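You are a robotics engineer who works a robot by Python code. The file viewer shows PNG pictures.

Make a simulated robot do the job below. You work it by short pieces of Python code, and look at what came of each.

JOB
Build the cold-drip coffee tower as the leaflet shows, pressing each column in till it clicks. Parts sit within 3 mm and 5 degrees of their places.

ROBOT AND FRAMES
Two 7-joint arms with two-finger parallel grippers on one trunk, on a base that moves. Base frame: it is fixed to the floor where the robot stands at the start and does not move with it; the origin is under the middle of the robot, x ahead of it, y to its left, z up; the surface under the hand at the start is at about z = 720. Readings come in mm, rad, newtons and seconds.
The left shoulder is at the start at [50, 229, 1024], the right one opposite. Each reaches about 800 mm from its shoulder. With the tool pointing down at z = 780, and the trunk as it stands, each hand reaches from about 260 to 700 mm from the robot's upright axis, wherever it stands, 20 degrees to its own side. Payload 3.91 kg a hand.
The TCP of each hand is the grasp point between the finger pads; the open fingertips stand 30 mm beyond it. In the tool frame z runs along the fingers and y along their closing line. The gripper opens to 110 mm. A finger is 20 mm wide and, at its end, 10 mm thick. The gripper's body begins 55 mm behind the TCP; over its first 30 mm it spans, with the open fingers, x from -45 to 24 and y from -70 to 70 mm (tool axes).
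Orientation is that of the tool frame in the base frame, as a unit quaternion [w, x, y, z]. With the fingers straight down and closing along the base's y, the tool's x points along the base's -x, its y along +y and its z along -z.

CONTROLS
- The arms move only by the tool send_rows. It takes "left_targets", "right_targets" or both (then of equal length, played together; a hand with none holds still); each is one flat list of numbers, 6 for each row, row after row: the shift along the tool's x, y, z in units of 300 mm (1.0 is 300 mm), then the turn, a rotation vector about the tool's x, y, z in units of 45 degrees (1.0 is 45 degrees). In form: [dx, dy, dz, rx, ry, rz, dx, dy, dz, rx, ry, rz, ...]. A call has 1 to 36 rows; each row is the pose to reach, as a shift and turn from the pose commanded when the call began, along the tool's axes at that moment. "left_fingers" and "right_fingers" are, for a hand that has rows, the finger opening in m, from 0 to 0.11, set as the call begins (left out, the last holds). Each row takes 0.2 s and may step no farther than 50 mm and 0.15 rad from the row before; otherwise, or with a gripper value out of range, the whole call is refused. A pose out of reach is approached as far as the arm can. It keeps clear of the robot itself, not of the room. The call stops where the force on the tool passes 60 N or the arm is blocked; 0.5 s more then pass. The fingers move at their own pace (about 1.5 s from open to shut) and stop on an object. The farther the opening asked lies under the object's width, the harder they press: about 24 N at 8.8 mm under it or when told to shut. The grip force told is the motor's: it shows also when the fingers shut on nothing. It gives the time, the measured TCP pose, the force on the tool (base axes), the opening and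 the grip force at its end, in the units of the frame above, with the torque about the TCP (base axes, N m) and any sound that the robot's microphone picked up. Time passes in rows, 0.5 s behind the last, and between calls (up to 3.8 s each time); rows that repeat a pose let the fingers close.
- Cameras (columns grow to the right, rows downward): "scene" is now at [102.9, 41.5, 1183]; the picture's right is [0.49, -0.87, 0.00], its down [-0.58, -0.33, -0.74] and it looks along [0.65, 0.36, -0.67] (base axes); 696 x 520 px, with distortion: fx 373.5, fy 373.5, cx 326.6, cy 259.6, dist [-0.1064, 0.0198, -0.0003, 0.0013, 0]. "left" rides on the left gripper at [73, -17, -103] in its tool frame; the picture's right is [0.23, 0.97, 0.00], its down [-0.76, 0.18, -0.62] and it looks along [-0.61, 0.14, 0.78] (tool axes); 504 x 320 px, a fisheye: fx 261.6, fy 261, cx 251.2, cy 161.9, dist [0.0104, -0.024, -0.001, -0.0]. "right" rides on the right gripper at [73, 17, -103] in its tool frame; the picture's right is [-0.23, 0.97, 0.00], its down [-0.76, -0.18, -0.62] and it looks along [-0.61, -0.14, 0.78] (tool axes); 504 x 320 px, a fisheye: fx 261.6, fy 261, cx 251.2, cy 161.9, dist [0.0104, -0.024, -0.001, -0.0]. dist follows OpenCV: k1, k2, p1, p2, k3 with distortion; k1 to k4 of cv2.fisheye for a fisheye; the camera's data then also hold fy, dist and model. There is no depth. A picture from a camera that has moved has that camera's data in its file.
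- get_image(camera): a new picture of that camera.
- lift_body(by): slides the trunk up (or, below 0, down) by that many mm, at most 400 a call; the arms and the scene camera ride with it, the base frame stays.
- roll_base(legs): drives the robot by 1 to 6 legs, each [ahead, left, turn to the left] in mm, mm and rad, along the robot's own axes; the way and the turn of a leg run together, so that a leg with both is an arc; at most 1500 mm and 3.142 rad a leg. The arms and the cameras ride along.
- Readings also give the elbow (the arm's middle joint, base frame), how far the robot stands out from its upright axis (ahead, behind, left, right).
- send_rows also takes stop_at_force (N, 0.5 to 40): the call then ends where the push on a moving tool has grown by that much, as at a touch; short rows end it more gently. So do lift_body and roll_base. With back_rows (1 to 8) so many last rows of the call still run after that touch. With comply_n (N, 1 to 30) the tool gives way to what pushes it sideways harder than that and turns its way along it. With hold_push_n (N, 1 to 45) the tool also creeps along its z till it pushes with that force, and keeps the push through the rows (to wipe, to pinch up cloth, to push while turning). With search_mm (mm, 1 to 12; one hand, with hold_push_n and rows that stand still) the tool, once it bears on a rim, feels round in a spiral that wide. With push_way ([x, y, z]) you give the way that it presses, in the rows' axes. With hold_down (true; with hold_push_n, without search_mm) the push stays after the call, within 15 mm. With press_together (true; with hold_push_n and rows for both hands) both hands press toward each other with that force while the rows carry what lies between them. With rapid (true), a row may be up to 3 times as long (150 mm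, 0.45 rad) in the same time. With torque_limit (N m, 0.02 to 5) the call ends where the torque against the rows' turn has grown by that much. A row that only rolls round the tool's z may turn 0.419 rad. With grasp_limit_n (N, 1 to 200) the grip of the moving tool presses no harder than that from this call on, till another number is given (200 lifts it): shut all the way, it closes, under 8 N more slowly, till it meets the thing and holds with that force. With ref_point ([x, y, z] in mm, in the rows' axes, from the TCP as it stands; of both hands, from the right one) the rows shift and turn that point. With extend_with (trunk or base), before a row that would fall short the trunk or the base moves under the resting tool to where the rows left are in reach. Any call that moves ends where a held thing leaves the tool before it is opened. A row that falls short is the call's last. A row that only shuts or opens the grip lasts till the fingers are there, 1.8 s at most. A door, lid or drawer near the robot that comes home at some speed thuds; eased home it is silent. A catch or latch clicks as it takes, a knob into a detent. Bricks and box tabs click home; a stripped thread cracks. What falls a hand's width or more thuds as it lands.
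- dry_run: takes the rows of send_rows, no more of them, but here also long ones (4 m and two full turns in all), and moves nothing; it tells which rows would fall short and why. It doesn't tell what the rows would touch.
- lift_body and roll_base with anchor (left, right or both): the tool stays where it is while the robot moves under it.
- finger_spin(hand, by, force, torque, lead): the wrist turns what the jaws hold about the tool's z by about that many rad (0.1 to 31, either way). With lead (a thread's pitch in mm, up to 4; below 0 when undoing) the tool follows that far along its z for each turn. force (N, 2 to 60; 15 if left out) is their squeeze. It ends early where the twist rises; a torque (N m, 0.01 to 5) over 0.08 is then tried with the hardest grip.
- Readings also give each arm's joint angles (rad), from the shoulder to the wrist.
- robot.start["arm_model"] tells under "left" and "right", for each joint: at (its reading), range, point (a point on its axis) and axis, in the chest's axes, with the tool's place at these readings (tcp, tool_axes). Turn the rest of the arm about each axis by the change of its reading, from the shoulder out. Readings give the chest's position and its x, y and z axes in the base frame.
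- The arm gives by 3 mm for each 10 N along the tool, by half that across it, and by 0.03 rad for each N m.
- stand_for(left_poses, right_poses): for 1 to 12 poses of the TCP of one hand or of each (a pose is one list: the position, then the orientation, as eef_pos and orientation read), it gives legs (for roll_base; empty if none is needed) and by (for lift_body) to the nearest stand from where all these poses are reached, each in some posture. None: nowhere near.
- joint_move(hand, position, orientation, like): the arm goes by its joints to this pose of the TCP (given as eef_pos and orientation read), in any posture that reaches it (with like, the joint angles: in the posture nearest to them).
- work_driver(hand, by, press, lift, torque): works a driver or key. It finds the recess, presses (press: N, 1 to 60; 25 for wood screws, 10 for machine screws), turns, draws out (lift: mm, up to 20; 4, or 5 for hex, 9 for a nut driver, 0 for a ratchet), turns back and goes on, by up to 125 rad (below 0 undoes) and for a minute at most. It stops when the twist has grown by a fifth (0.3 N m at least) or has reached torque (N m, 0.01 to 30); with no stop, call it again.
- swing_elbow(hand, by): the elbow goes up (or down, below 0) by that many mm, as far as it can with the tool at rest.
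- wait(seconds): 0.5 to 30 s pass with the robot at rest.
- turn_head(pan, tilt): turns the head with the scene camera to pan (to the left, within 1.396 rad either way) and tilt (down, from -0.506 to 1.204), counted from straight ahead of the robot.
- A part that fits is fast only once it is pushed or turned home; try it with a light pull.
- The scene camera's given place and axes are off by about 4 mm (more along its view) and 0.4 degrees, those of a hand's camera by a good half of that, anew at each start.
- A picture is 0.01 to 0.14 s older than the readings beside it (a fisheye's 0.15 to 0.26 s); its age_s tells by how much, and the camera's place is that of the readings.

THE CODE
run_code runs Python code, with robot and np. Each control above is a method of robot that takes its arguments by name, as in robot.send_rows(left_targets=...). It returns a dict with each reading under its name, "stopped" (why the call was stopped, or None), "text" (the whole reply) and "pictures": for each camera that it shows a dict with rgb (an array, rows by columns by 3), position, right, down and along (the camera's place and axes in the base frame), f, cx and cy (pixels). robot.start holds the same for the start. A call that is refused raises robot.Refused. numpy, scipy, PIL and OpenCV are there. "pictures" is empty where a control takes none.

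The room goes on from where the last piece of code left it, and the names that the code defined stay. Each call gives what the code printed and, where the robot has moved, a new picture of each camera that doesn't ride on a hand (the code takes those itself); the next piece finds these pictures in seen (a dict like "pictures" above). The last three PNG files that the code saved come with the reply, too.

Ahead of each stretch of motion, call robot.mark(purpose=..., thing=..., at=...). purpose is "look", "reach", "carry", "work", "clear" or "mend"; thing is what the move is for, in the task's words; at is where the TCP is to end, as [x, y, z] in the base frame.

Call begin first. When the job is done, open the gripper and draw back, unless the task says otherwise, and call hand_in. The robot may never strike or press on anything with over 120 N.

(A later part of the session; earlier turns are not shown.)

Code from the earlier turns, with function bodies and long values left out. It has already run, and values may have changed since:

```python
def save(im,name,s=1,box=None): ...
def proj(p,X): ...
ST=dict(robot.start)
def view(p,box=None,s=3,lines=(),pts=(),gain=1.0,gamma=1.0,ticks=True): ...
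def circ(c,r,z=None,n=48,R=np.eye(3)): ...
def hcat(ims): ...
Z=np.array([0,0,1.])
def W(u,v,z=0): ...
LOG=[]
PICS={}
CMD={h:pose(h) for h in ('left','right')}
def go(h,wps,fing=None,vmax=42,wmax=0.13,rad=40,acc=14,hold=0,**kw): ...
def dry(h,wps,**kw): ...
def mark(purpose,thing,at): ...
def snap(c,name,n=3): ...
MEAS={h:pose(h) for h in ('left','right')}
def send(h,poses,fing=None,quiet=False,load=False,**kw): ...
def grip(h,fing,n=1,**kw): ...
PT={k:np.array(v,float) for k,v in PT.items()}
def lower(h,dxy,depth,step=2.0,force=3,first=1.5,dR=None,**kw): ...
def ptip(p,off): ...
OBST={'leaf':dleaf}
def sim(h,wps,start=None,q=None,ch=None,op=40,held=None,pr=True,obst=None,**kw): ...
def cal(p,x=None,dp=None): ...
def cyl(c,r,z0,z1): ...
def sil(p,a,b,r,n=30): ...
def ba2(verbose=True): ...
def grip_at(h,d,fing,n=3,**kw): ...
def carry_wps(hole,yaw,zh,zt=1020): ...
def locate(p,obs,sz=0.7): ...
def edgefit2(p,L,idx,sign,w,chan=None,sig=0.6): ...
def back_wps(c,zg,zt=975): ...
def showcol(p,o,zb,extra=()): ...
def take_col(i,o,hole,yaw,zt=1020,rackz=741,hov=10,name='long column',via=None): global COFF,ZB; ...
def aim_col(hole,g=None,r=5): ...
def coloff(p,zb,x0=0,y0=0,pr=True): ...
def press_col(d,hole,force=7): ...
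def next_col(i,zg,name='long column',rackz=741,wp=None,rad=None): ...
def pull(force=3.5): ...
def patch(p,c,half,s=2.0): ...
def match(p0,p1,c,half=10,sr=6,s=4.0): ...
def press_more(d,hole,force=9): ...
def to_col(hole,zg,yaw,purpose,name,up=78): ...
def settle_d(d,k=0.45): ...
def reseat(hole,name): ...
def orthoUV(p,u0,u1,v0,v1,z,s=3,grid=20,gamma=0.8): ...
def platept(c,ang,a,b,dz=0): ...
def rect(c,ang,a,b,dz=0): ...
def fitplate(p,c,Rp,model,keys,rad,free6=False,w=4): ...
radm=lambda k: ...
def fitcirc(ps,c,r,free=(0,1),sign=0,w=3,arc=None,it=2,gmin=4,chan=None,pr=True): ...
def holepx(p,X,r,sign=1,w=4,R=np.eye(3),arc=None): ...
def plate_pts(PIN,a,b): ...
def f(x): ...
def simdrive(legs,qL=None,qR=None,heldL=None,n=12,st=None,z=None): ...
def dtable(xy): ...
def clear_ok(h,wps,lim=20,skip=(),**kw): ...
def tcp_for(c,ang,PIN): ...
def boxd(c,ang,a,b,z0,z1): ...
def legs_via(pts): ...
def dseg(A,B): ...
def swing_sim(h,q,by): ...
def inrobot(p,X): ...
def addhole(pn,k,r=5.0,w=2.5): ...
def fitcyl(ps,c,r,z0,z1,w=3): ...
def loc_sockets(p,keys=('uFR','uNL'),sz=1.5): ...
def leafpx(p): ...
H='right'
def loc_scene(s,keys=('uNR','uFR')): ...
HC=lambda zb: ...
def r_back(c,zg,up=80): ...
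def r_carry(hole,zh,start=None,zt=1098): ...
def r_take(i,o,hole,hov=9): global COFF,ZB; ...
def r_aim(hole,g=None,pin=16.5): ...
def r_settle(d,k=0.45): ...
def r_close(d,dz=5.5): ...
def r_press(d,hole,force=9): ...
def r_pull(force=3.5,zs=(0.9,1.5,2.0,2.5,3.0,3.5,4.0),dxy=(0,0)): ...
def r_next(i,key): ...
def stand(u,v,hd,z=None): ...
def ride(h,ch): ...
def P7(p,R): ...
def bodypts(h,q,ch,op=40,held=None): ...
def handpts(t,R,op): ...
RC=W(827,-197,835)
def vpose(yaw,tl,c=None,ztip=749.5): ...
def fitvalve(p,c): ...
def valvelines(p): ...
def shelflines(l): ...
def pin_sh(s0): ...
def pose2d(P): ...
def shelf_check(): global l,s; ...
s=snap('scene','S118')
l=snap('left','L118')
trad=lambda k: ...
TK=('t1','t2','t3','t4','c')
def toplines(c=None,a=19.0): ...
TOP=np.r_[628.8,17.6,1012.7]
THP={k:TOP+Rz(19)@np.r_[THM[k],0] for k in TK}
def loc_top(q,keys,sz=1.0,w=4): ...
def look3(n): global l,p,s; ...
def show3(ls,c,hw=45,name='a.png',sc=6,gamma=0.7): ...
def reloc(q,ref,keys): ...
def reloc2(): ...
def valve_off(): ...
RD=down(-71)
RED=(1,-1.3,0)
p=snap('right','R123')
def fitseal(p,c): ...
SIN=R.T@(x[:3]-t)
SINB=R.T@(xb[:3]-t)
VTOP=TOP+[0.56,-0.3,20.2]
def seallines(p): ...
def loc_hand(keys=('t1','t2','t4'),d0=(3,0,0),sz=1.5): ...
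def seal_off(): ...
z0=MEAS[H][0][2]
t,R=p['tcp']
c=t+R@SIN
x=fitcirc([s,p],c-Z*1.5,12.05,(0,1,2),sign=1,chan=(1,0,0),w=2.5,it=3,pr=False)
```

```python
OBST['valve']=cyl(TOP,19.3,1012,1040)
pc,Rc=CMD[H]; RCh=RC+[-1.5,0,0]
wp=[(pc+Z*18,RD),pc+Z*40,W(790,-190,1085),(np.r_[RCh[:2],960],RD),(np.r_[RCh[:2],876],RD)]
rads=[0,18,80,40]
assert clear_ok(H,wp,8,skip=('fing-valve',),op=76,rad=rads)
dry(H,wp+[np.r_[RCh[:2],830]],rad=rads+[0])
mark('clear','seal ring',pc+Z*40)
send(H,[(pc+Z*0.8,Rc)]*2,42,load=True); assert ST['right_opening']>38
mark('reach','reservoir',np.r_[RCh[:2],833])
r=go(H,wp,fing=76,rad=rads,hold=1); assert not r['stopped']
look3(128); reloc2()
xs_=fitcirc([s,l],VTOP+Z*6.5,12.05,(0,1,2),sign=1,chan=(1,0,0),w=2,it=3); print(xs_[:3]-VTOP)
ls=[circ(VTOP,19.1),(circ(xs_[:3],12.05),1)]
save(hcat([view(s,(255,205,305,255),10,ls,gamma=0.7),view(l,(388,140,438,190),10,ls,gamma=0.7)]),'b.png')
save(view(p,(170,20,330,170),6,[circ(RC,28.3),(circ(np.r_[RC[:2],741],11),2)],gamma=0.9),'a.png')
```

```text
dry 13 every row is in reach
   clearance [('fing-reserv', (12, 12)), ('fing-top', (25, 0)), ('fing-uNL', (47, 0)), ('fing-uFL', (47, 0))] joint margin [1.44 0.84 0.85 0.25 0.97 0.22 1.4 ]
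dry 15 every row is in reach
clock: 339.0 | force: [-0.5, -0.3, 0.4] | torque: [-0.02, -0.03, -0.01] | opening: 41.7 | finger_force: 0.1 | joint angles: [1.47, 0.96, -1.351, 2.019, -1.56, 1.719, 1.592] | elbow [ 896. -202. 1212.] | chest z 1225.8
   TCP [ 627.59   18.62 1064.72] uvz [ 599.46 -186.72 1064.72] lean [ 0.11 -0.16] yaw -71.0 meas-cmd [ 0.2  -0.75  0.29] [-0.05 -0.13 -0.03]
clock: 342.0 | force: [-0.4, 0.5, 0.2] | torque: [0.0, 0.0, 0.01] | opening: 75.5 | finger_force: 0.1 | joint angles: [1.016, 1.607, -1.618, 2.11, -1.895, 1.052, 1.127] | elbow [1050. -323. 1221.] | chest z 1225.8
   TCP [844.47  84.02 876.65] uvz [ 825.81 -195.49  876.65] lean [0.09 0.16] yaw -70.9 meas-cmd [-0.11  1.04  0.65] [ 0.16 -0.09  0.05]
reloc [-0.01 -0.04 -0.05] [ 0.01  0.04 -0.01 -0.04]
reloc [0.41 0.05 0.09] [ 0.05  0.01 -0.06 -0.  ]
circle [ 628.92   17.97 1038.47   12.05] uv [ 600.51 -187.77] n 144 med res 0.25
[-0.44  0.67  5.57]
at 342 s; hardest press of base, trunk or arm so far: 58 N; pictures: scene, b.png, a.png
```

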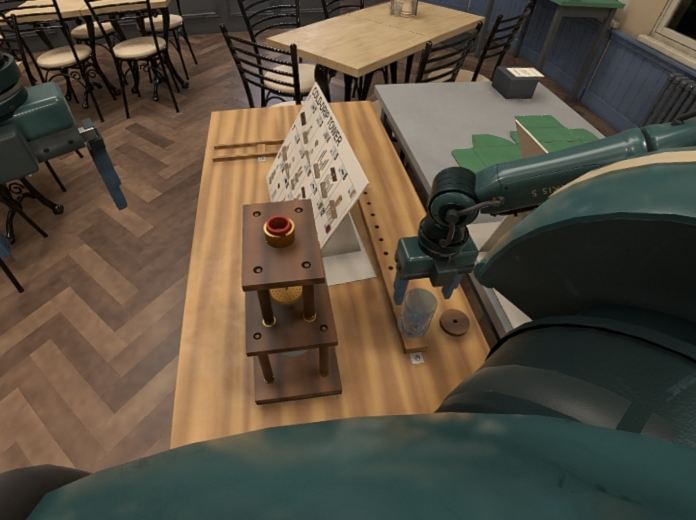

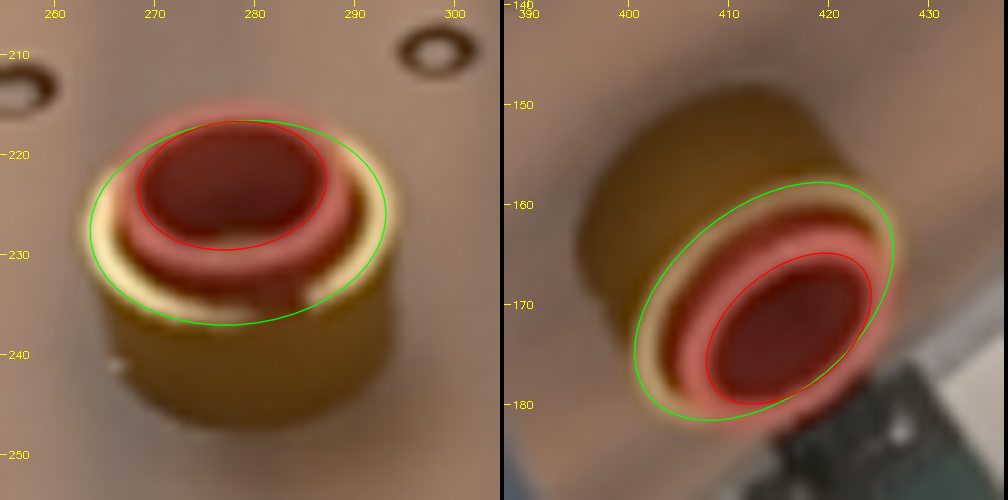

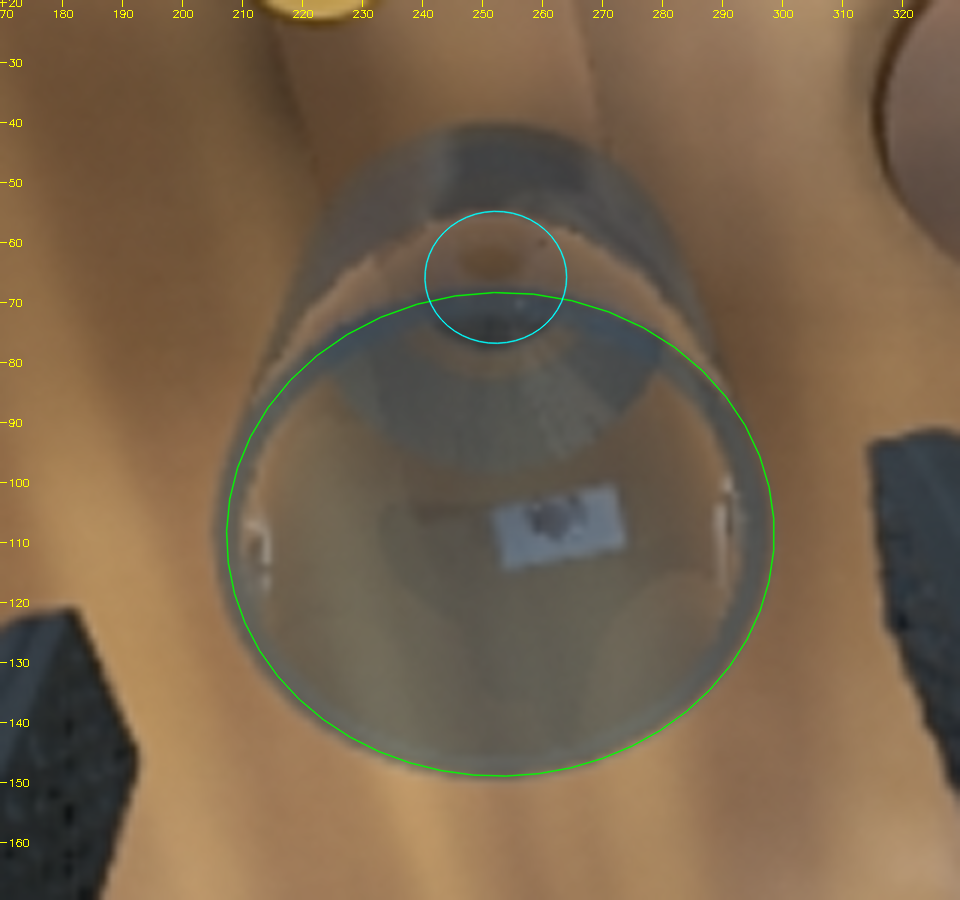

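```python
STOP=np.array([628.92,17.97,1038.7]); BLUE=(1,0,-0.8)
x1=fitcirc([p],RC,28.7,(0,1,3),sign=1,chan=BLUE,arc=(75,285),w=3,it=3)
xsn=fitcirc([PICS['S127'],p],x1[:3],x1[3],(0,1,2,3),sign=1,chan=BLUE,arc=(85,275),w=3,it=3)
xb=fitcirc([p],np.r_[x1[:2],750],x1[3],(2,3),sign=1,chan=BLUE,arc=(-65,65),w=4,it=3)
xb2=fitcirc([p],xb[:3],xb[3],(0,1),sign=1,chan=BLUE,arc=(-65,65),w=3,it=3)
cc,rr=fitcyl([p,PICS['S127'],PICS['S114']],x1[:2],x1[3],765,825)
cc,rr=fitcyl([p,PICS['S127'],PICS['S1']],x1[:2],x1[3],800,830)
cc,rr=fitcyl([p,PICS['S127'],PICS['S1']],x1[:2],x1[3],760,790)
ls=[circ(x1[:3],x1[3]),(circ(xb[:3],xb[3]),2)]
save(hcat([view(p,(190,30,310,160),6,ls,gamma=0.9),view(PICS['S127'],(390,280,450,350),10,ls),view(PICS['S1'],(460,150,520,220),10,ls,gamma=0.8)]),'a.png')
t,R=p['tcp']; print(R.T@(x1[:3]-t))
```

```text
circle [845.22  82.97 835.    28.78] uv [ 826.18 -196.72] n 42 med res 0.08
circle [845.29  82.84 834.79  28.8 ] uv [ 826.2  -196.87] n 76 med res 0.12
circle [845.22  82.97 758.2   28.83] uv [ 826.18 -196.72] n 26 med res 0.08
circle [845.3   82.98 758.2   28.83] uv [ 826.26 -196.75] n 26 med res 0.09
cyl [845.6   79.95] 29.936103963055917 0.18415380461202507 147
cyl [847.02  82.38] 29.043374797847385 0.2991205754047809 133
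cyl [845.37  82.69] 28.924385998271234 0.21364043754749149 157
[-1.04  0.3  41.4 ]
at 342 s; hardest press of base, trunk or arm so far: 58 N; pictures: a.png
```

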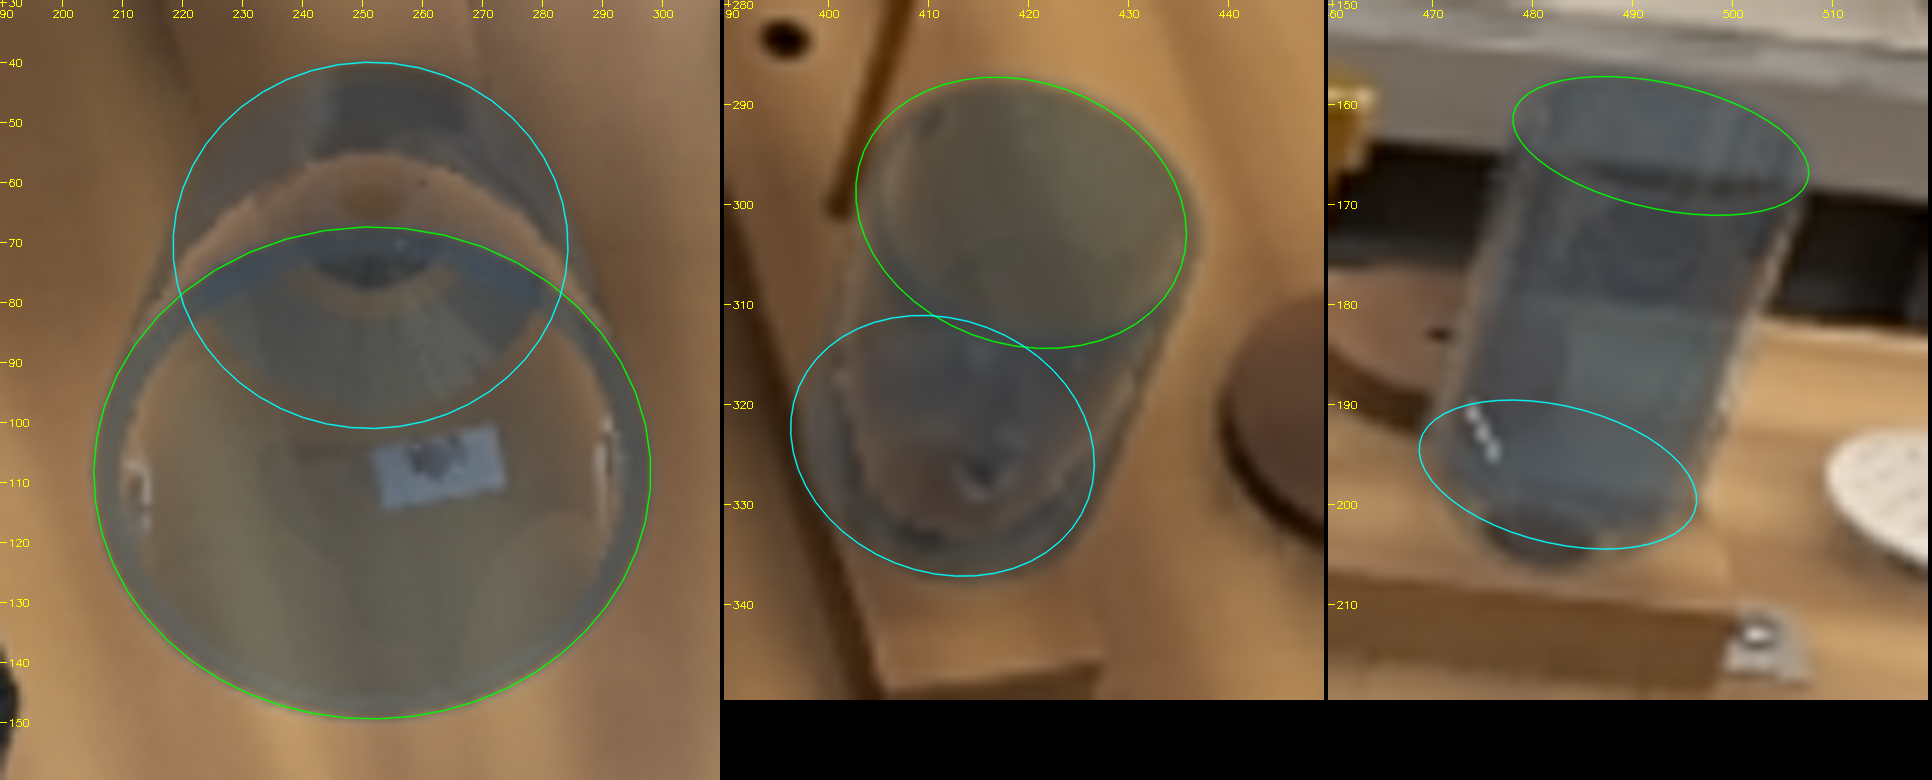

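```python
RCp=x1[:3].copy()
d=RCp-ptip(p,[0,-0.7,0]); e=MEAS[H][0]-LOG[-1]['cmd'][1][0]
pc,Rc=CMD[H]; tg=pc+d+0.4*e; print(d,tg)
r=go(H,[np.r_[tg[:2],pc[2]-10],tg],vmax=16,acc=7,rad=3,hold=1); assert not r['stopped']
p=snap('right','R129')
def fitres(p,c):
    t,R=p['tcp']
    x=fitcirc([p],c,28.8,(0,1),sign=1,chan=BLUE,arc=(75,285),w=5,it=3,pr=False)
    x=fitcirc([p],x[:3],28.8,(0,1,2),sign=1,chan=BLUE,arc=(75,285),w=3,it=3)
    xb=fitcirc([p],x[:3]-Z*76.8,28.8,(0,1),sign=1,chan=BLUE,arc=(-62,62),w=4,it=3)
    print('top in tool',R.T@(x[:3]-t),'foot',R.T@(xb[:3]-t)); return x,xb
x,xb=fitres(p,RCp)
save(view(p,(160,40,340,220),5,[circ(x[:3],28.8),(circ(xb[:3],28.8),2)],gamma=0.9),'a.png')
```

```text
[  1.35  -0.54 -41.4 ] [845.83  83.38 835.19]
clock: 343.6 | force: [-0.4, 0.4, -0.3] | torque: [0.01, -0.01, 0.0] | opening: 75.5 | finger_force: 0.0 | joint angles: [0.946, 1.531, -1.663, 2.028, -1.963, 0.951, 1.162] | elbow [1041. -309. 1204.] | chest z 1225.8
   TCP [846.48  82.89 836.03] uvz [ 827.35 -197.21  836.03] lean [-0.01  0.18] yaw -70.8 meas-cmd [ 0.66 -0.48  0.85] [0.1  0.06 0.13]
circle [845.85  82.32 836.52  28.8 ] uv [ 826.57 -197.55] n 39 med res 0.08
circle [845.92  82.58 759.72  28.8 ] uv [ 826.72 -197.32] n 25 med res 0.09
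top in tool [-0.34 -0.14 -0.76] foot [-0.35 -0.05 76.04]
at 344 s; hardest press of base, trunk or arm so far: 58 N; pictures: scene, a.png
```

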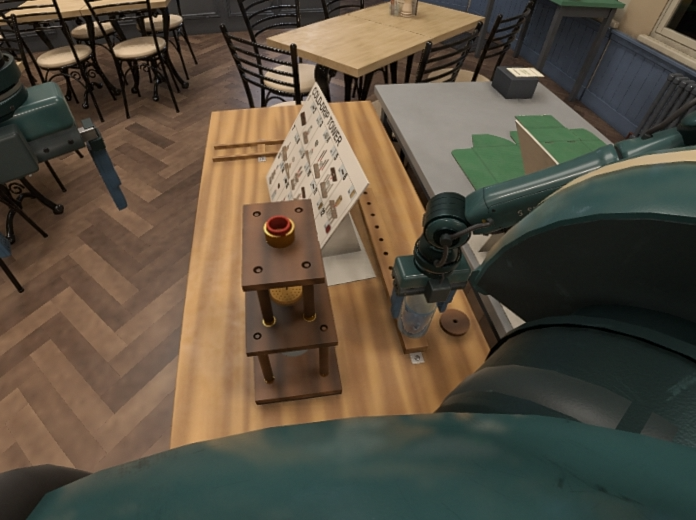

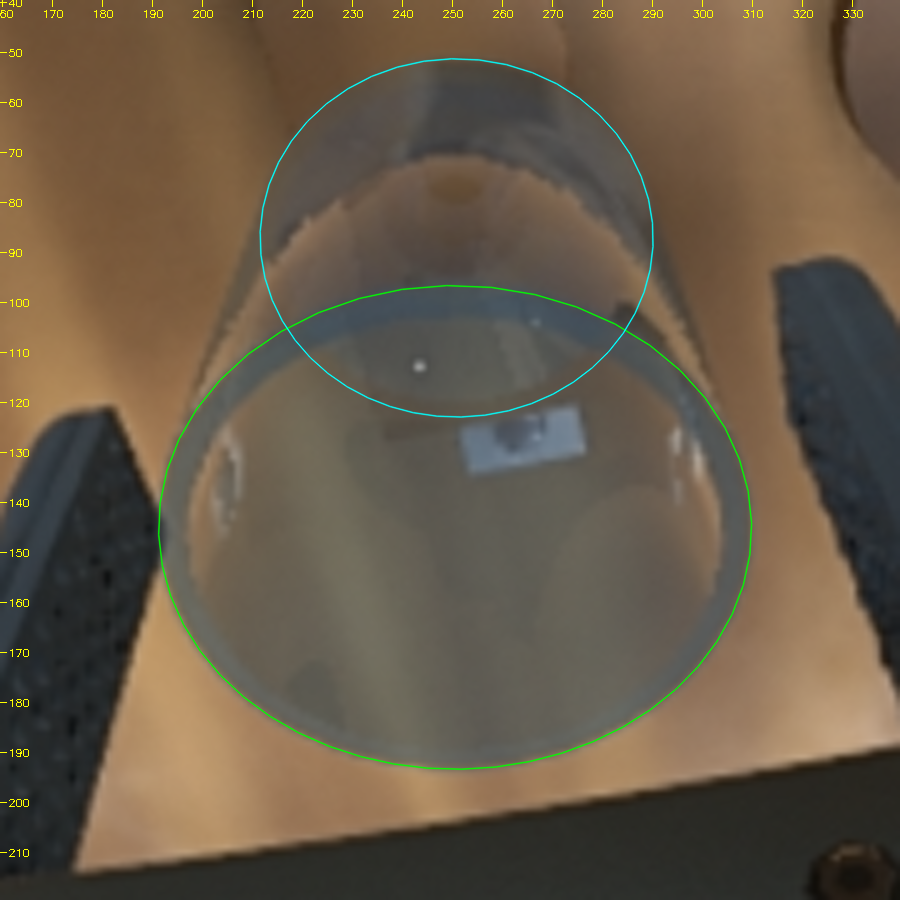

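```python
grip_at(H,RD@[-0.2,0.5,0],0)
assert 54<ST['right_opening']<60
g=snap('right','R130'); x,xb=fitres(g,x[:3]); t,R=g['tcp']; RIN=R.T@(x[:3]-t); RINB=R.T@(xb[:3]-t)
OBST.pop('reserv')
pc,Rc=CMD[H]
tt=STOP+[-2.2,0.2,11]-RD@[RINB[0],RINB[1],116]
wp=[(pc+Z*40,Rc),(np.r_[pc[:2],1130],RD),W(720,-190,1200),np.r_[tt[:2],1200],(tt,RD)]
rads=[0,80,55,25]
HR=([[0,0,z] for z in (10,30,50,70,87)],29)
assert clear_ok(H,wp,4,skip=('held-table','held-rackbar'),op=57,held=HR,rad=rads,acc=11)
mark('carry','reservoir',tt-Z*30)
r=go(H,wp,rad=rads,hold=1,acc=11); assert not r['stopped']
def reslines(p):
    t,R=p['tcp']; return [(circ(t+R@RIN,28.8,R=R),1),(circ(t+R@RINB,28.8,R=R),2),(circ(t+R@[RINB[0],RINB[1],110],11,R=R),3)]
look3(131)
for k in TK: print(k,proj(p,THP[k]))
show3(toplines()[:4]+[circ(STOP,12.05)]+reslines(p),TOP+Z*70,hw=55,sc=5)
```

```text
clock: 344.8 | force: [0.7, 0.5, -0.3] | mean force: [0.11, 0.08, -0.23] | torque: [-0.01, -0.02, 0.01] | opening: 57.7 | finger_force: 23.8 | joint angles: [0.944, 1.534, -1.663, 2.032, -1.969, 0.949, 1.164] | elbow [1041. -308. 1206.] | chest z 1225.8
   TCP [846.57  82.41 835.73] uvz [ 827.27 -197.7   835.73] lean [-0.06  0.26] yaw -71.0 meas-cmd [-0.02 -0.78  0.26] [ 0.15  0.09 -0.03]
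circle [845.51  81.84 836.51  28.8 ] uv [ 826.09 -197.88] n 31 med res 0.09
circle [845.12  81.99 759.71  28.8 ] uv [ 825.77 -197.62] n 25 med res 0.1
top in tool [-0.27 -0.65 -0.55] foot [-0.36 -1.01 76.25]
dry 17 every row is in reach
   clearance [('held-valve', (10, 16)), ('held-needle', (28, 0)), ('held-top', (36, 16)), ('fing-needle', (54, 0))] joint margin [1.31 0.77 0.91 0.24 0.91 0.   1.37]
clock: 348.7 | force: [-0.1, 0.7, -1.3] | torque: [0.03, -0.02, 0.02] | opening: 57.7 | finger_force: 23.8 | joint angles: [1.899, 0.927, -1.539, 1.932, -1.283, 1.772, 1.574] | elbow [ 892. -205. 1291.] | chest z 1225.6
   TCP [ 627.42   19.47 1166.67] uvz [ 599.58 -185.86 1166.67] lean [-0.11  0.27] yaw -70.9 meas-cmd [-0.13  0.63  0.97] [0.27 0.11 0.12]
t1 [209.3   20.76]
t2 [236.2  112.44]
t3 [290.07 101.92]
t4 [271.53   6.47]
c [252.37  62.42]
at 349 s; hardest press of base, trunk or arm so far: 58 N; pictures: scene, a.png
```

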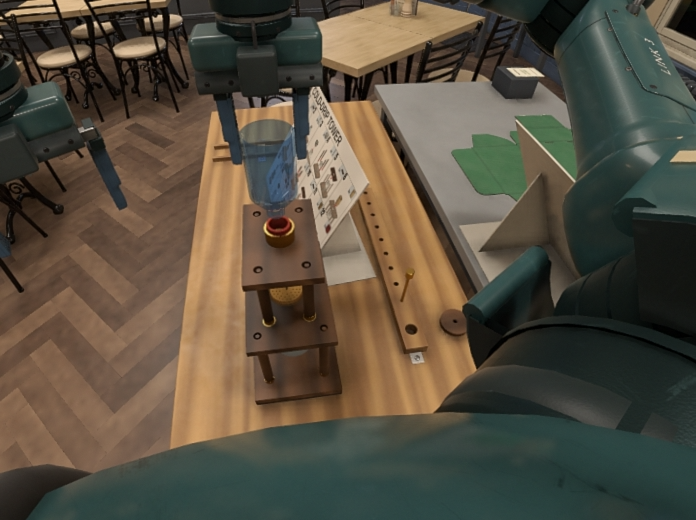

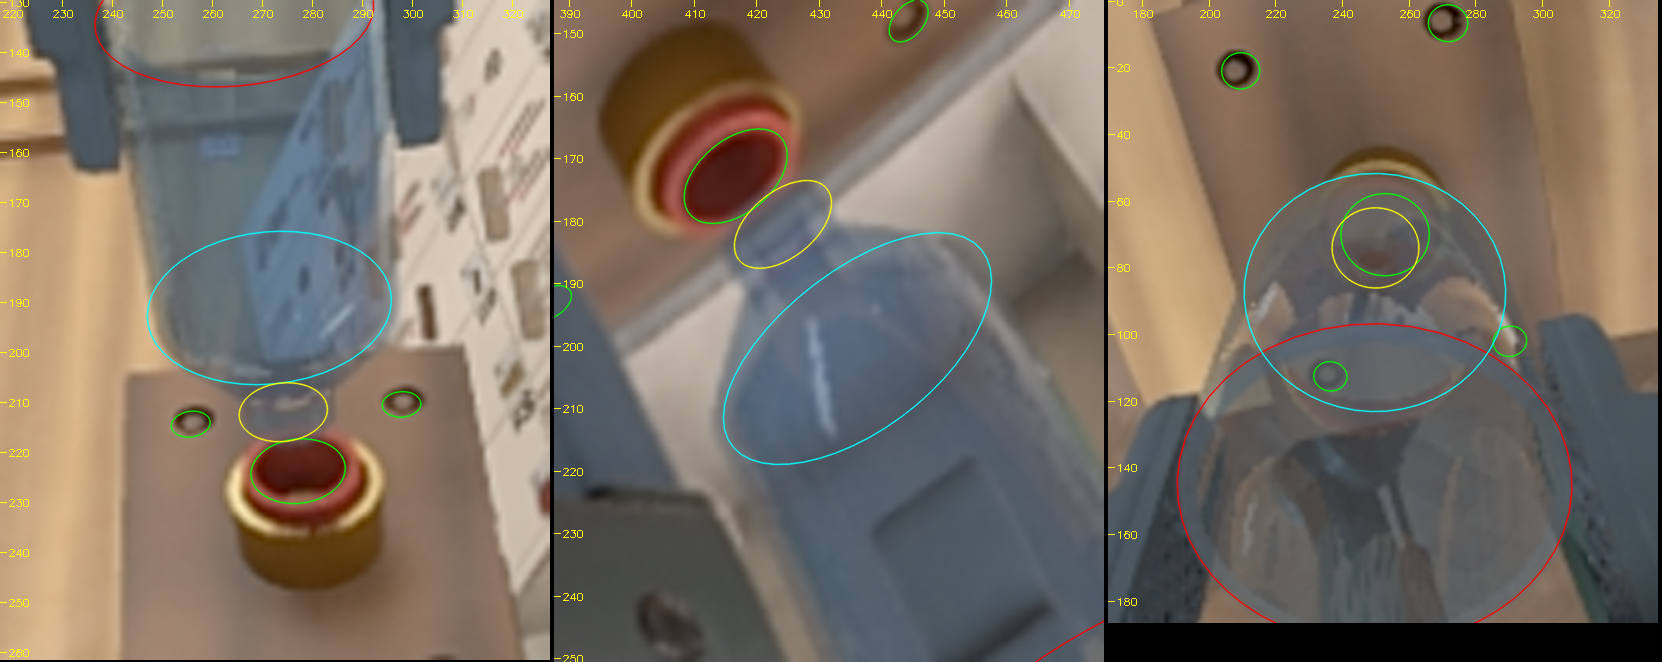

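```python
def res_off(show=True):
    reloc2(); dp=loc_hand(('t1','t4'),d0=(1.5,0,0),sz=1.5)
    t,R=p['tcp']; c=t+R@RIN; b=t+R@RINB; print('by hand top',c-STOP,'foot',b-STOP)
    x=fitcirc([p],b,28.8,(0,1),sign=1,chan=BLUE,arc=[(-62,-28),(28,62)],w=3,it=3,pr=False,gmin=1.5); print('foot refit',x[:3]-STOP)
    cc,rr=fitcyl([s,l],b[:2],28.8,b[2]+6,b[2]+42); print('body axis',cc-STOP[:2])
    x=fitcirc([s,p],c,28.8,(0,1,2),sign=1,chan=BLUE,arc=(115,245),w=3,it=3,pr=False,gmin=1.5); print('top by s,p',x[:3]-STOP)
    sp=fitcirc([s,l],np.r_[cc,c[2]-112.5],11,(0,1,2),sign=1,chan=BLUE,arc=(-95,95),w=2.5,it=3,gmin=1.5); print('spout',sp[:3]-STOP)
    ls=[circ(STOP,12.05),(circ(sp[:3],11),3)]+[(L,2) for L in sil(s,np.r_[cc,b[2]],np.r_[cc,b[2]+40],28.8,5)]
    def LS(q): return [circ(STOP,12.05),(circ(sp[:3],11),3)]+[(L,2) for L in sil(q,np.r_[cc,b[2]],np.r_[cc,b[2]+40],28.8,5)]
    ims=[]
    for q in (s,l):
        uv=proj(q,STOP+Z*32)
        ims+=[view(q,(uv[0]-32,uv[1]-38,uv[0]+32,uv[1]+38),9,LS(q),gamma=0.8)]
    save(hcat(ims),'a.png')
res_off()
```

```text
reloc [-0.04  0.06 -0.04] [ 0.02  0.04 -0.02 -0.04]
reloc [ 0.46 -0.01  0.05] [ 0.04  0.02 -0.05 -0.02]
locate dp [ 1.48 -0.47  0.04] res [ 0.01  0.04 -0.   -0.04]
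by hand top [ -0.72   1.23 128.34] foot [-1.18  1.38 51.54]
foot refit [-1.21  1.47 51.54]
cyl [627.94  18.73] 28.979291969594367 0.16644335331958698 107
body axis [-0.98  0.76]
top by s,p [ -0.73   0.63 127.87]
circle [ 627.48   18.53 1055.66   11.  ] uv [ 599.33 -186.76] n 69 med res 0.2
spout [-1.44  0.56 16.96]
at 349 s; hardest press of base, trunk or arm so far: 58 N; pictures: a.png
```

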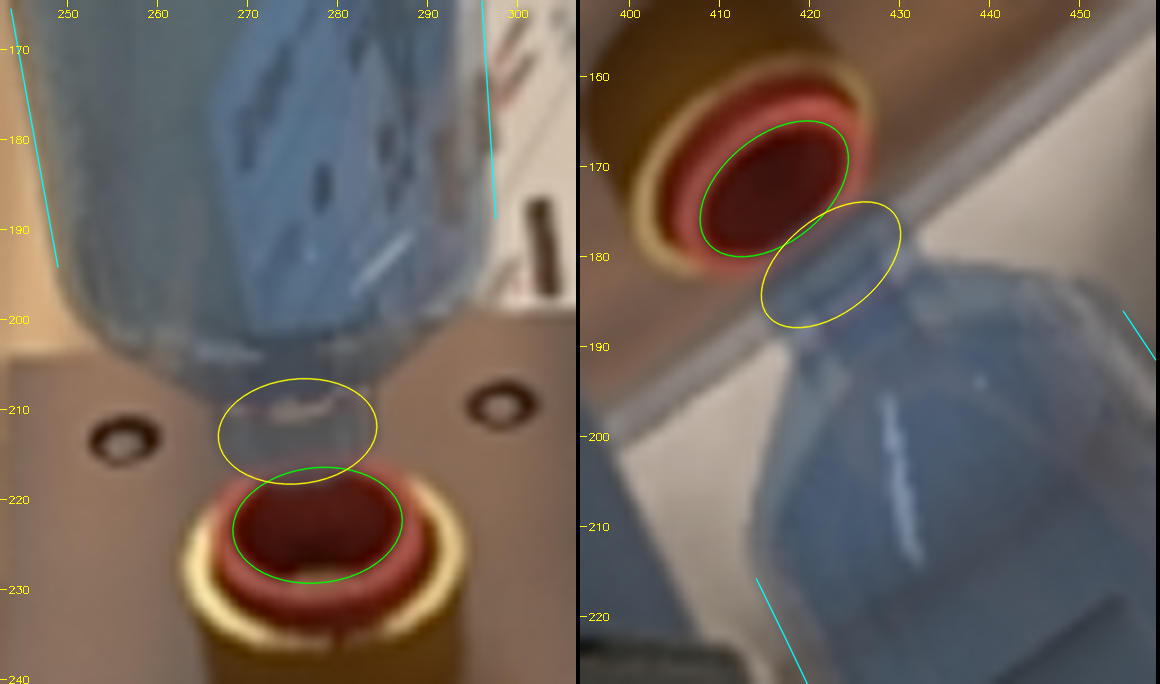

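```python
pc,Rc=CMD[H]
r=send(H,[(pc+[1.2,-0.45,-z],Rc) for z in (3.5,9.5,13.5,13.5)])
look3(132); res_off()
```

```text
clock: 349.6 | force: [-0.2, 0.0, -0.6] | torque: [-0.04, -0.01, -0.02] | opening: 57.7 | finger_force: 23.7 | joint angles: [1.873, 0.941, -1.55, 1.957, -1.306, 1.747, 1.578] | elbow [ 894. -201. 1284.] | chest z 1225.6
   TCP [ 628.69   18.39 1153.  ] uvz [ 600.42 -187.29 1153.  ] lean [-0.09  0.29] yaw -71.0 meas-cmd [-0.04 -0.16  0.56] [0.23 0.07 0.01]
reloc [ 0.04  0.04 -0.06] [ 0.02  0.04 -0.02 -0.04]
reloc [ 0.45 -0.01  0.13] [ 0.03  0.01 -0.04 -0.  ]
locate dp [1.26 1.38 1.86] res [-0.03  0.13  0.04 -0.13]
by hand top [  0.58   0.41 116.92] foot [ 0.15  0.6  40.12]
foot refit [ 0.03  0.69 40.12]
cyl [629.54  18.18] 28.92249685673391 0.21294666308464413 94
body axis [0.62 0.21]
top by s,p [  0.87  -1.8  114.91]
circle [ 629.5    18.07 1038.19   11.  ] uv [ 601.08 -187.86] n 76 med res 0.15
spout [ 0.58  0.1  -0.51]
at 350 s; hardest press of base, trunk or arm so far: 58 N; pictures: scene, a.png
```

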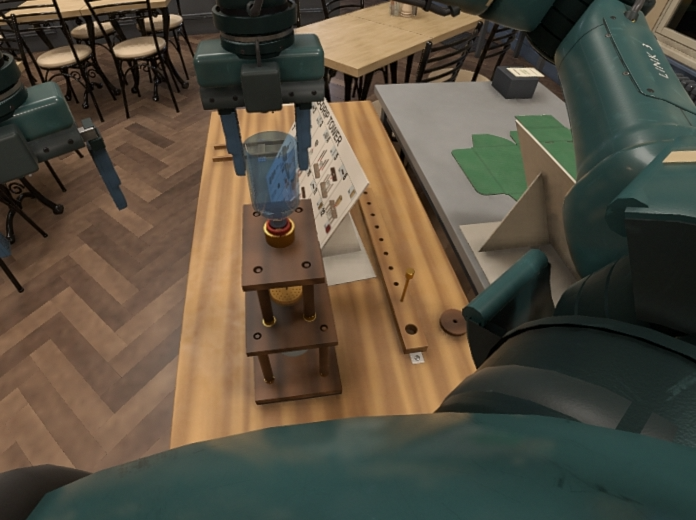

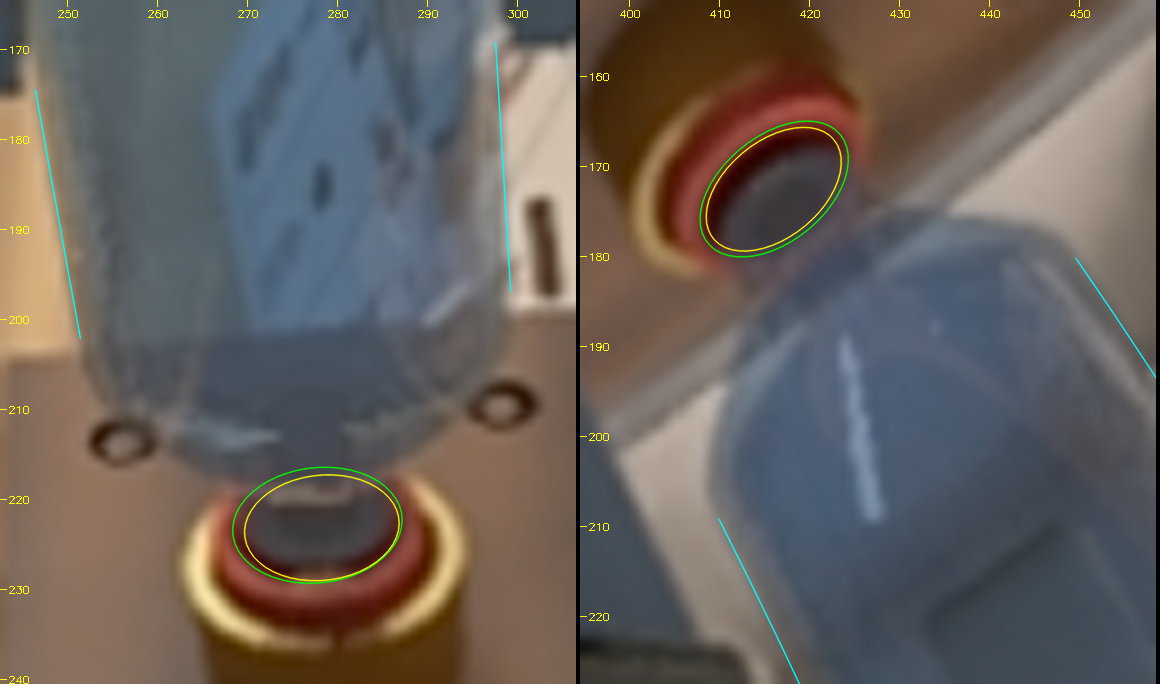

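```python
z0=MEAS[H][0][2]
r=lower(H,[-0.2,-0.3],29,step=2.3,force=4,first=1.5)
print('went down',z0-MEAS[H][0][2])
look3(133)
try: res_off()
except Exception as ex: print('fit failed',ex)
ims=[]
for q in (s,l):
    uv=proj(q,STOP+Z*20); ims+=[view(q,(uv[0]-32,uv[1]-38,uv[0]+32,uv[1]+38),9,[],gamma=0.8)]
save(hcat(ims),'b.png')
```

```text
clock: 352.4 | force: [0.5, 0.5, 0.0] | torque: [0.01, -0.05, 0.03] | opening: 57.7 | finger_force: 24.0 | joint angles: [1.836, 0.951, -1.566, 1.981, -1.344, 1.71, 1.581] | stopped in row 11 (right hand): the force on the tool changed by as much as was asked; the commanded pose now lies on the row's line, as far along as the tool got | elbow [ 897. -205. 1278.] | chest z 1225.6
   TCP [ 628.93   19.69 1133.79] uvz [ 601.07 -186.14 1133.79] lean [-0.18  0.24] yaw -70.9 meas-cmd [ 0.41  1.47 10.23] [0.12 0.13 0.03]
went down 19.21844076178877
reloc [ 0.03  0.08 -0.07] [ 0.02  0.04 -0.02 -0.04]
reloc [ 0.19  0.14 -0.09] [ 0.05  0.03 -0.05 -0.03]
locate dp [ 1.6  -0.21 -0.54] res [ 0.04  0.09 -0.03 -0.09]
by hand top [ 1.01  0.72 94.69] foot [ 0.47  0.84 17.89]
foot refit [ 0.33  0.94 17.89]
cyl [629.67  18.28] 28.890944897162576 0.11506934618801253 108
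body axis [0.75 0.31]
top by s,p [ 0.95  0.34 94.39]
circle [ 629.91   15.19 1029.64   11.  ] uv [ 600.54 -190.72] n 43 med res 0.24
spout [ 0.99 -2.78 -9.06]
at 352 s; hardest press of base, trunk or arm so far: 58 N; pictures: scene, a.png, b.png
```

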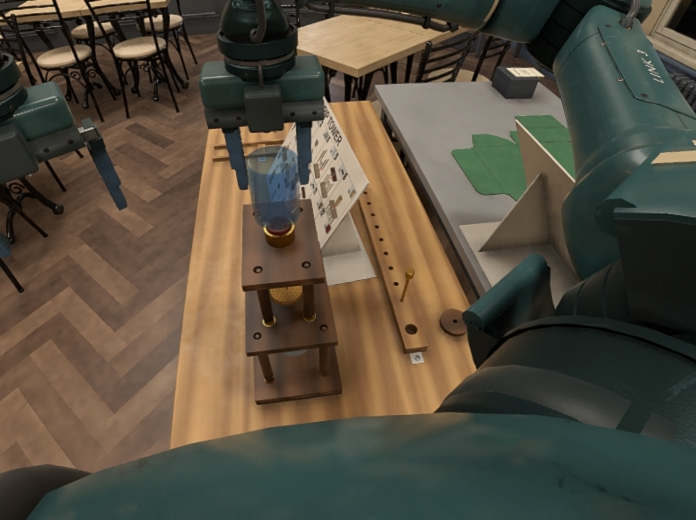

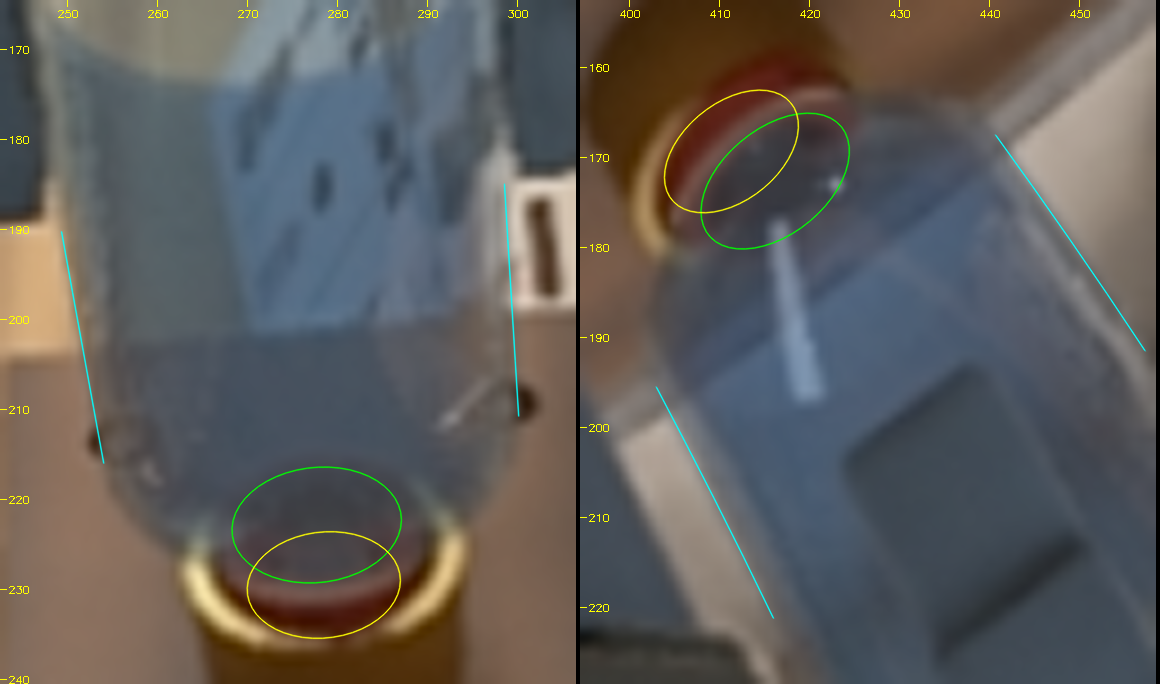

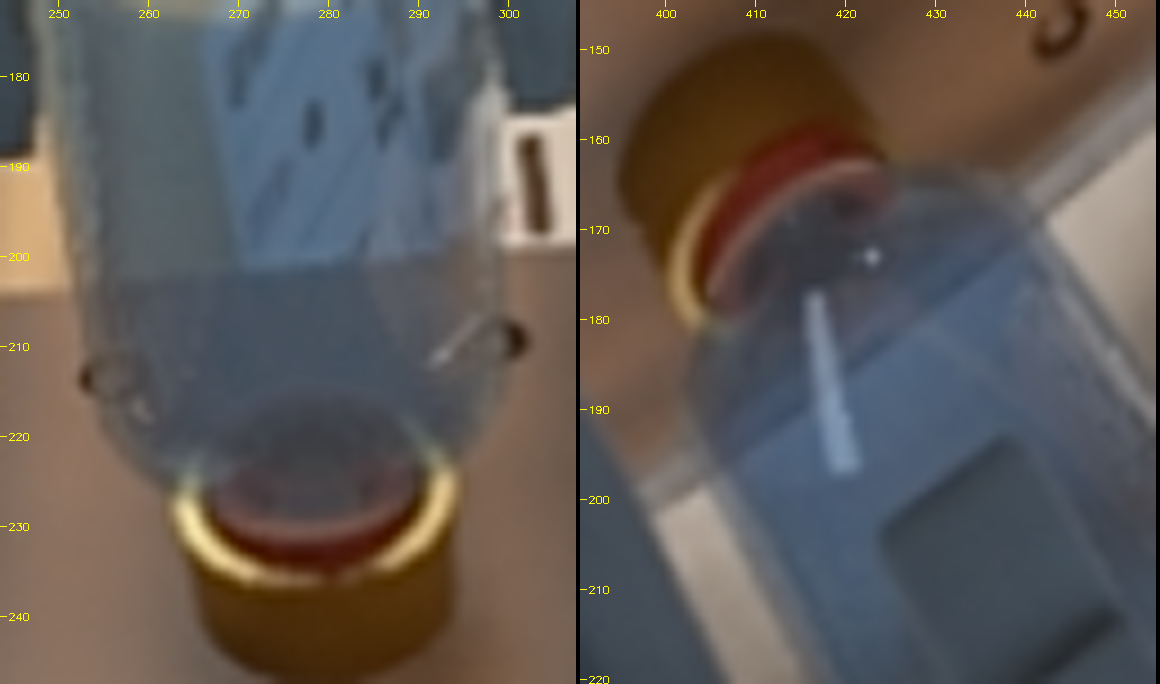

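```python
LC=PT['lid'].copy()
xl=fitcirc([PICS['S107'],PICS['S114'],PICS['R128']],LC,29,(0,1,2,3),sign=1,arc=(95,265),w=3,it=3)
ims=[]
for k in ('S107','R128','R130','S1','L115'):
    q=PICS[k]; uv=proj(q,LC); print(k,uv)
    if 0<uv[0]<q['rgb'].shape[1] and 0<uv[1]<q['rgb'].shape[0]:
        hw=45 if k[0]=='R' else 22
        ims.append(view(q,(uv[0]-hw,uv[1]-hw,uv[0]+hw,uv[1]+hw),200/hw,[circ(xl[:3],xl[3]),(circ(np.r_[xl[:2],726],xl[3]),1)],gamma=0.7,ticks=False))
save(hcat(ims),'a.png')
OBST['reserv']=cyl(STOP,29,1039,1134)
pc,Rc=CMD[H]; LCh=xl[:3]+[-0.5,0,0]
wp=[(pc+Z*40,RD),pc+Z*62,W(770,-170,1185),(np.r_[LCh[:2],920],RD),(np.r_[LCh[:2],775],RD)]
rads=[0,20,90,60]
print(clear_ok(H,wp,8,skip=('fing-reserv',),op=76,rad=rads))
sim(H,wp+[np.r_[LCh[:2],756]],op=76,rad=rads+[0]); dry(H,wp+[np.r_[LCh[:2],756]],rad=rads+[0])
```

```text
circle [932.96 121.22 736.57  28.48] uv [ 921.6  -189.12] n 99 med res 0.33
S107 [458.95 323.23]
R128 [347.64  41.36]
R130 [362.53  50.74]
S1 [471.52 183.24]
L115 [412.15  89.94]
dry 19 every row is in reach
   clearance [('fing-rackbar', (20, 18)), ('fing-table', (22, 18)), ('fore2-board2', (36, 18)), ('body-needle', (42, 17))] joint margin [1.01 0.64 0.12 0.32 1.01 0.08 1.42]
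True
19 rows; q [ 1.44  1.48 -2.49  1.71 -1.82  0.55  0.92] margin [1.01 0.64 0.08 0.32 1.01 0.08 1.42] err 0.0 elbow [1031. -296. 1205.] 
     {'fore1-board2': (41, 18), 'fore2-board2': (36, 17), 'body-needle': (42, 16), 'fing-table': (3, 18), 'fing-rackbar': (17, 17), 'fing-reserv': (4, 0)}
dry 19 every row is in reach
at 352 s; hardest press of base, trunk or arm so far: 58 N; pictures: scene
```

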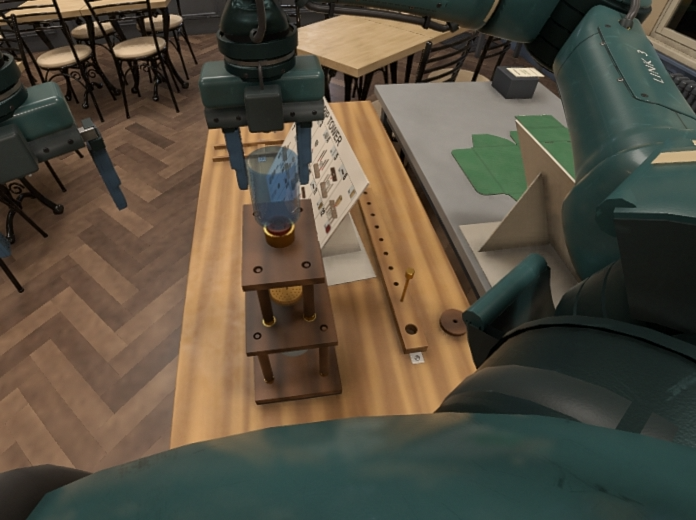

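View /workdir/runs/start0/a.png

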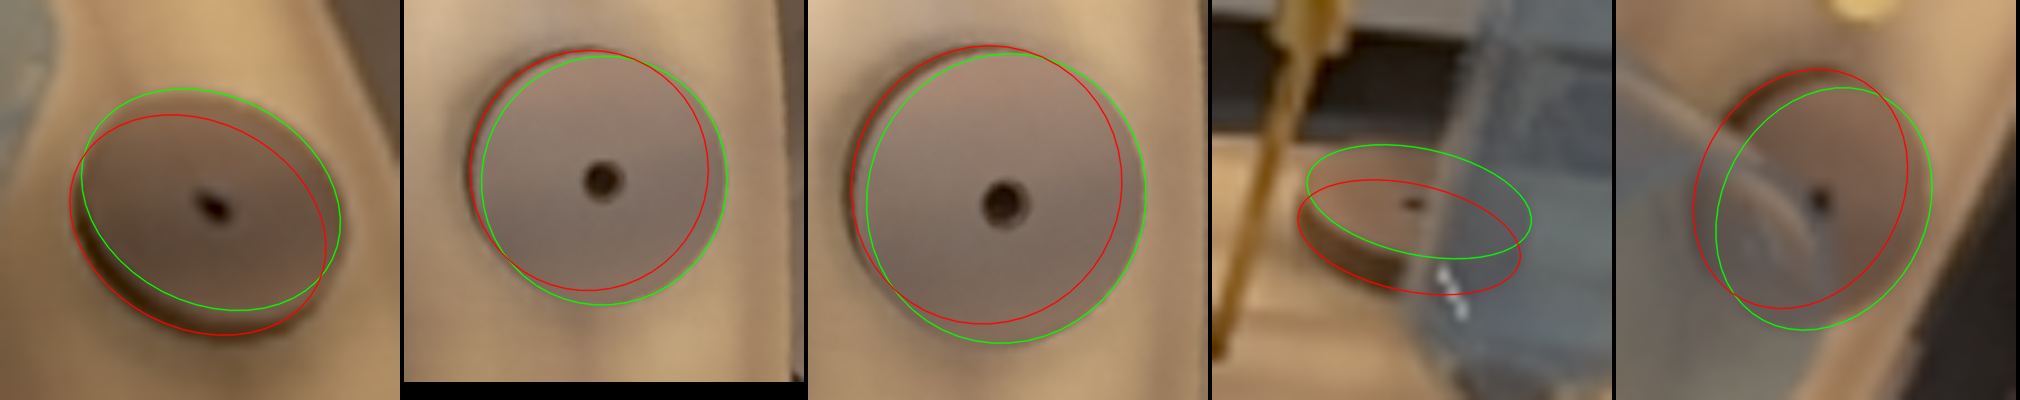

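```python
LCh=W(921.5,-189.8,734.4)
wp=[(pc+Z*40,RD),pc+Z*62,W(770,-170,1185),(np.r_[LCh[:2],920],RD),(np.r_[LCh[:2],775],RD)]
mark('clear','reservoir',pc+Z*60)
grip(H,76); assert ST['right_opening']>70
mark('reach','lid',np.r_[LCh[:2],757])
r=go(H,wp,rad=rads,hold=1); assert not r['stopped']
look3(134); reloc2()
RTOP=STOP+[0.8,0.3,94.4]
xr=fitcirc([s,l],RTOP,28.8,(0,1,2),sign=1,chan=BLUE,arc=(100,260),w=3,it=3,gmin=1.5); print(xr[:3]-STOP)
cc,rr=fitcyl([s,l],RTOP[:2],28.8,1062,1095); print(cc-STOP[:2])
cc,rr=fitcyl([s,l],RTOP[:2],28.8,1095,1128); print(cc-STOP[:2])
ls=[circ(xr[:3],28.8)]
save(hcat([view(s,(225,135,325,255),6,ls,gamma=0.8),view(l,(385,140,504,260),6,ls,gamma=0.8)]),'b.png')
save(view(p,(170,20,330,170),6,[circ(LCh,29.5)],gamma=0.8),'a.png')
```

```text
clock: 352.9 | force: [-0.3, -0.9, 0.8] | mean force: [0.0, -0.07, 0.17] | torque: [0.02, -0.01, -0.04] | opening: 75.6 | finger_force: 0.1 | joint angles: [1.836, 0.951, -1.566, 1.981, -1.344, 1.71, 1.581] | elbow [ 897. -205. 1278.] | chest z 1225.6
   TCP [ 628.94   19.69 1133.73] uvz [ 601.08 -186.15 1133.73] lean [-0.16  0.24] yaw -70.9 meas-cmd [ 0.01  0.   -0.05] [ 0.   -0.01 -0.  ]
clock: 357.1 | force: [-0.1, -0.4, -0.1] | torque: [0.0, 0.02, 0.02] | opening: 75.6 | finger_force: 0.2 | joint angles: [1.33, 1.55, -2.295, 1.766, -1.841, 0.637, 0.888] | elbow [1046. -316. 1211.] | chest z 1227.0
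   TCP [933.33 117.22 773.86] uvz [ 920.64 -193.03  773.86] lean [ 0.03 -0.24] yaw -70.8 meas-cmd [ 0.24 -3.33 -1.14] [-0.24 -0.03  0.17]
reloc [ 0.03 -0.02 -0.02] [ 0.    0.01 -0.   -0.  ]
reloc [ 0.5  -0.01  0.07] [ 0.06  0.01 -0.07 -0.01]
circle [ 628.89   19.47 1132.33   28.8 ] uv [ 600.96 -186.34] n 64 med res 0.11
[-0.03  1.5  93.63]
cyl [629.33  18.34] 28.95582565943893 0.12252873875564828 110
[0.41 0.37]
cyl [629.31  18.33] 28.893206841816856 0.1734905434185483 110
[0.39 0.36]
at 357 s; hardest press of base, trunk or arm so far: 58 N; pictures: scene, b.png, a.png
```

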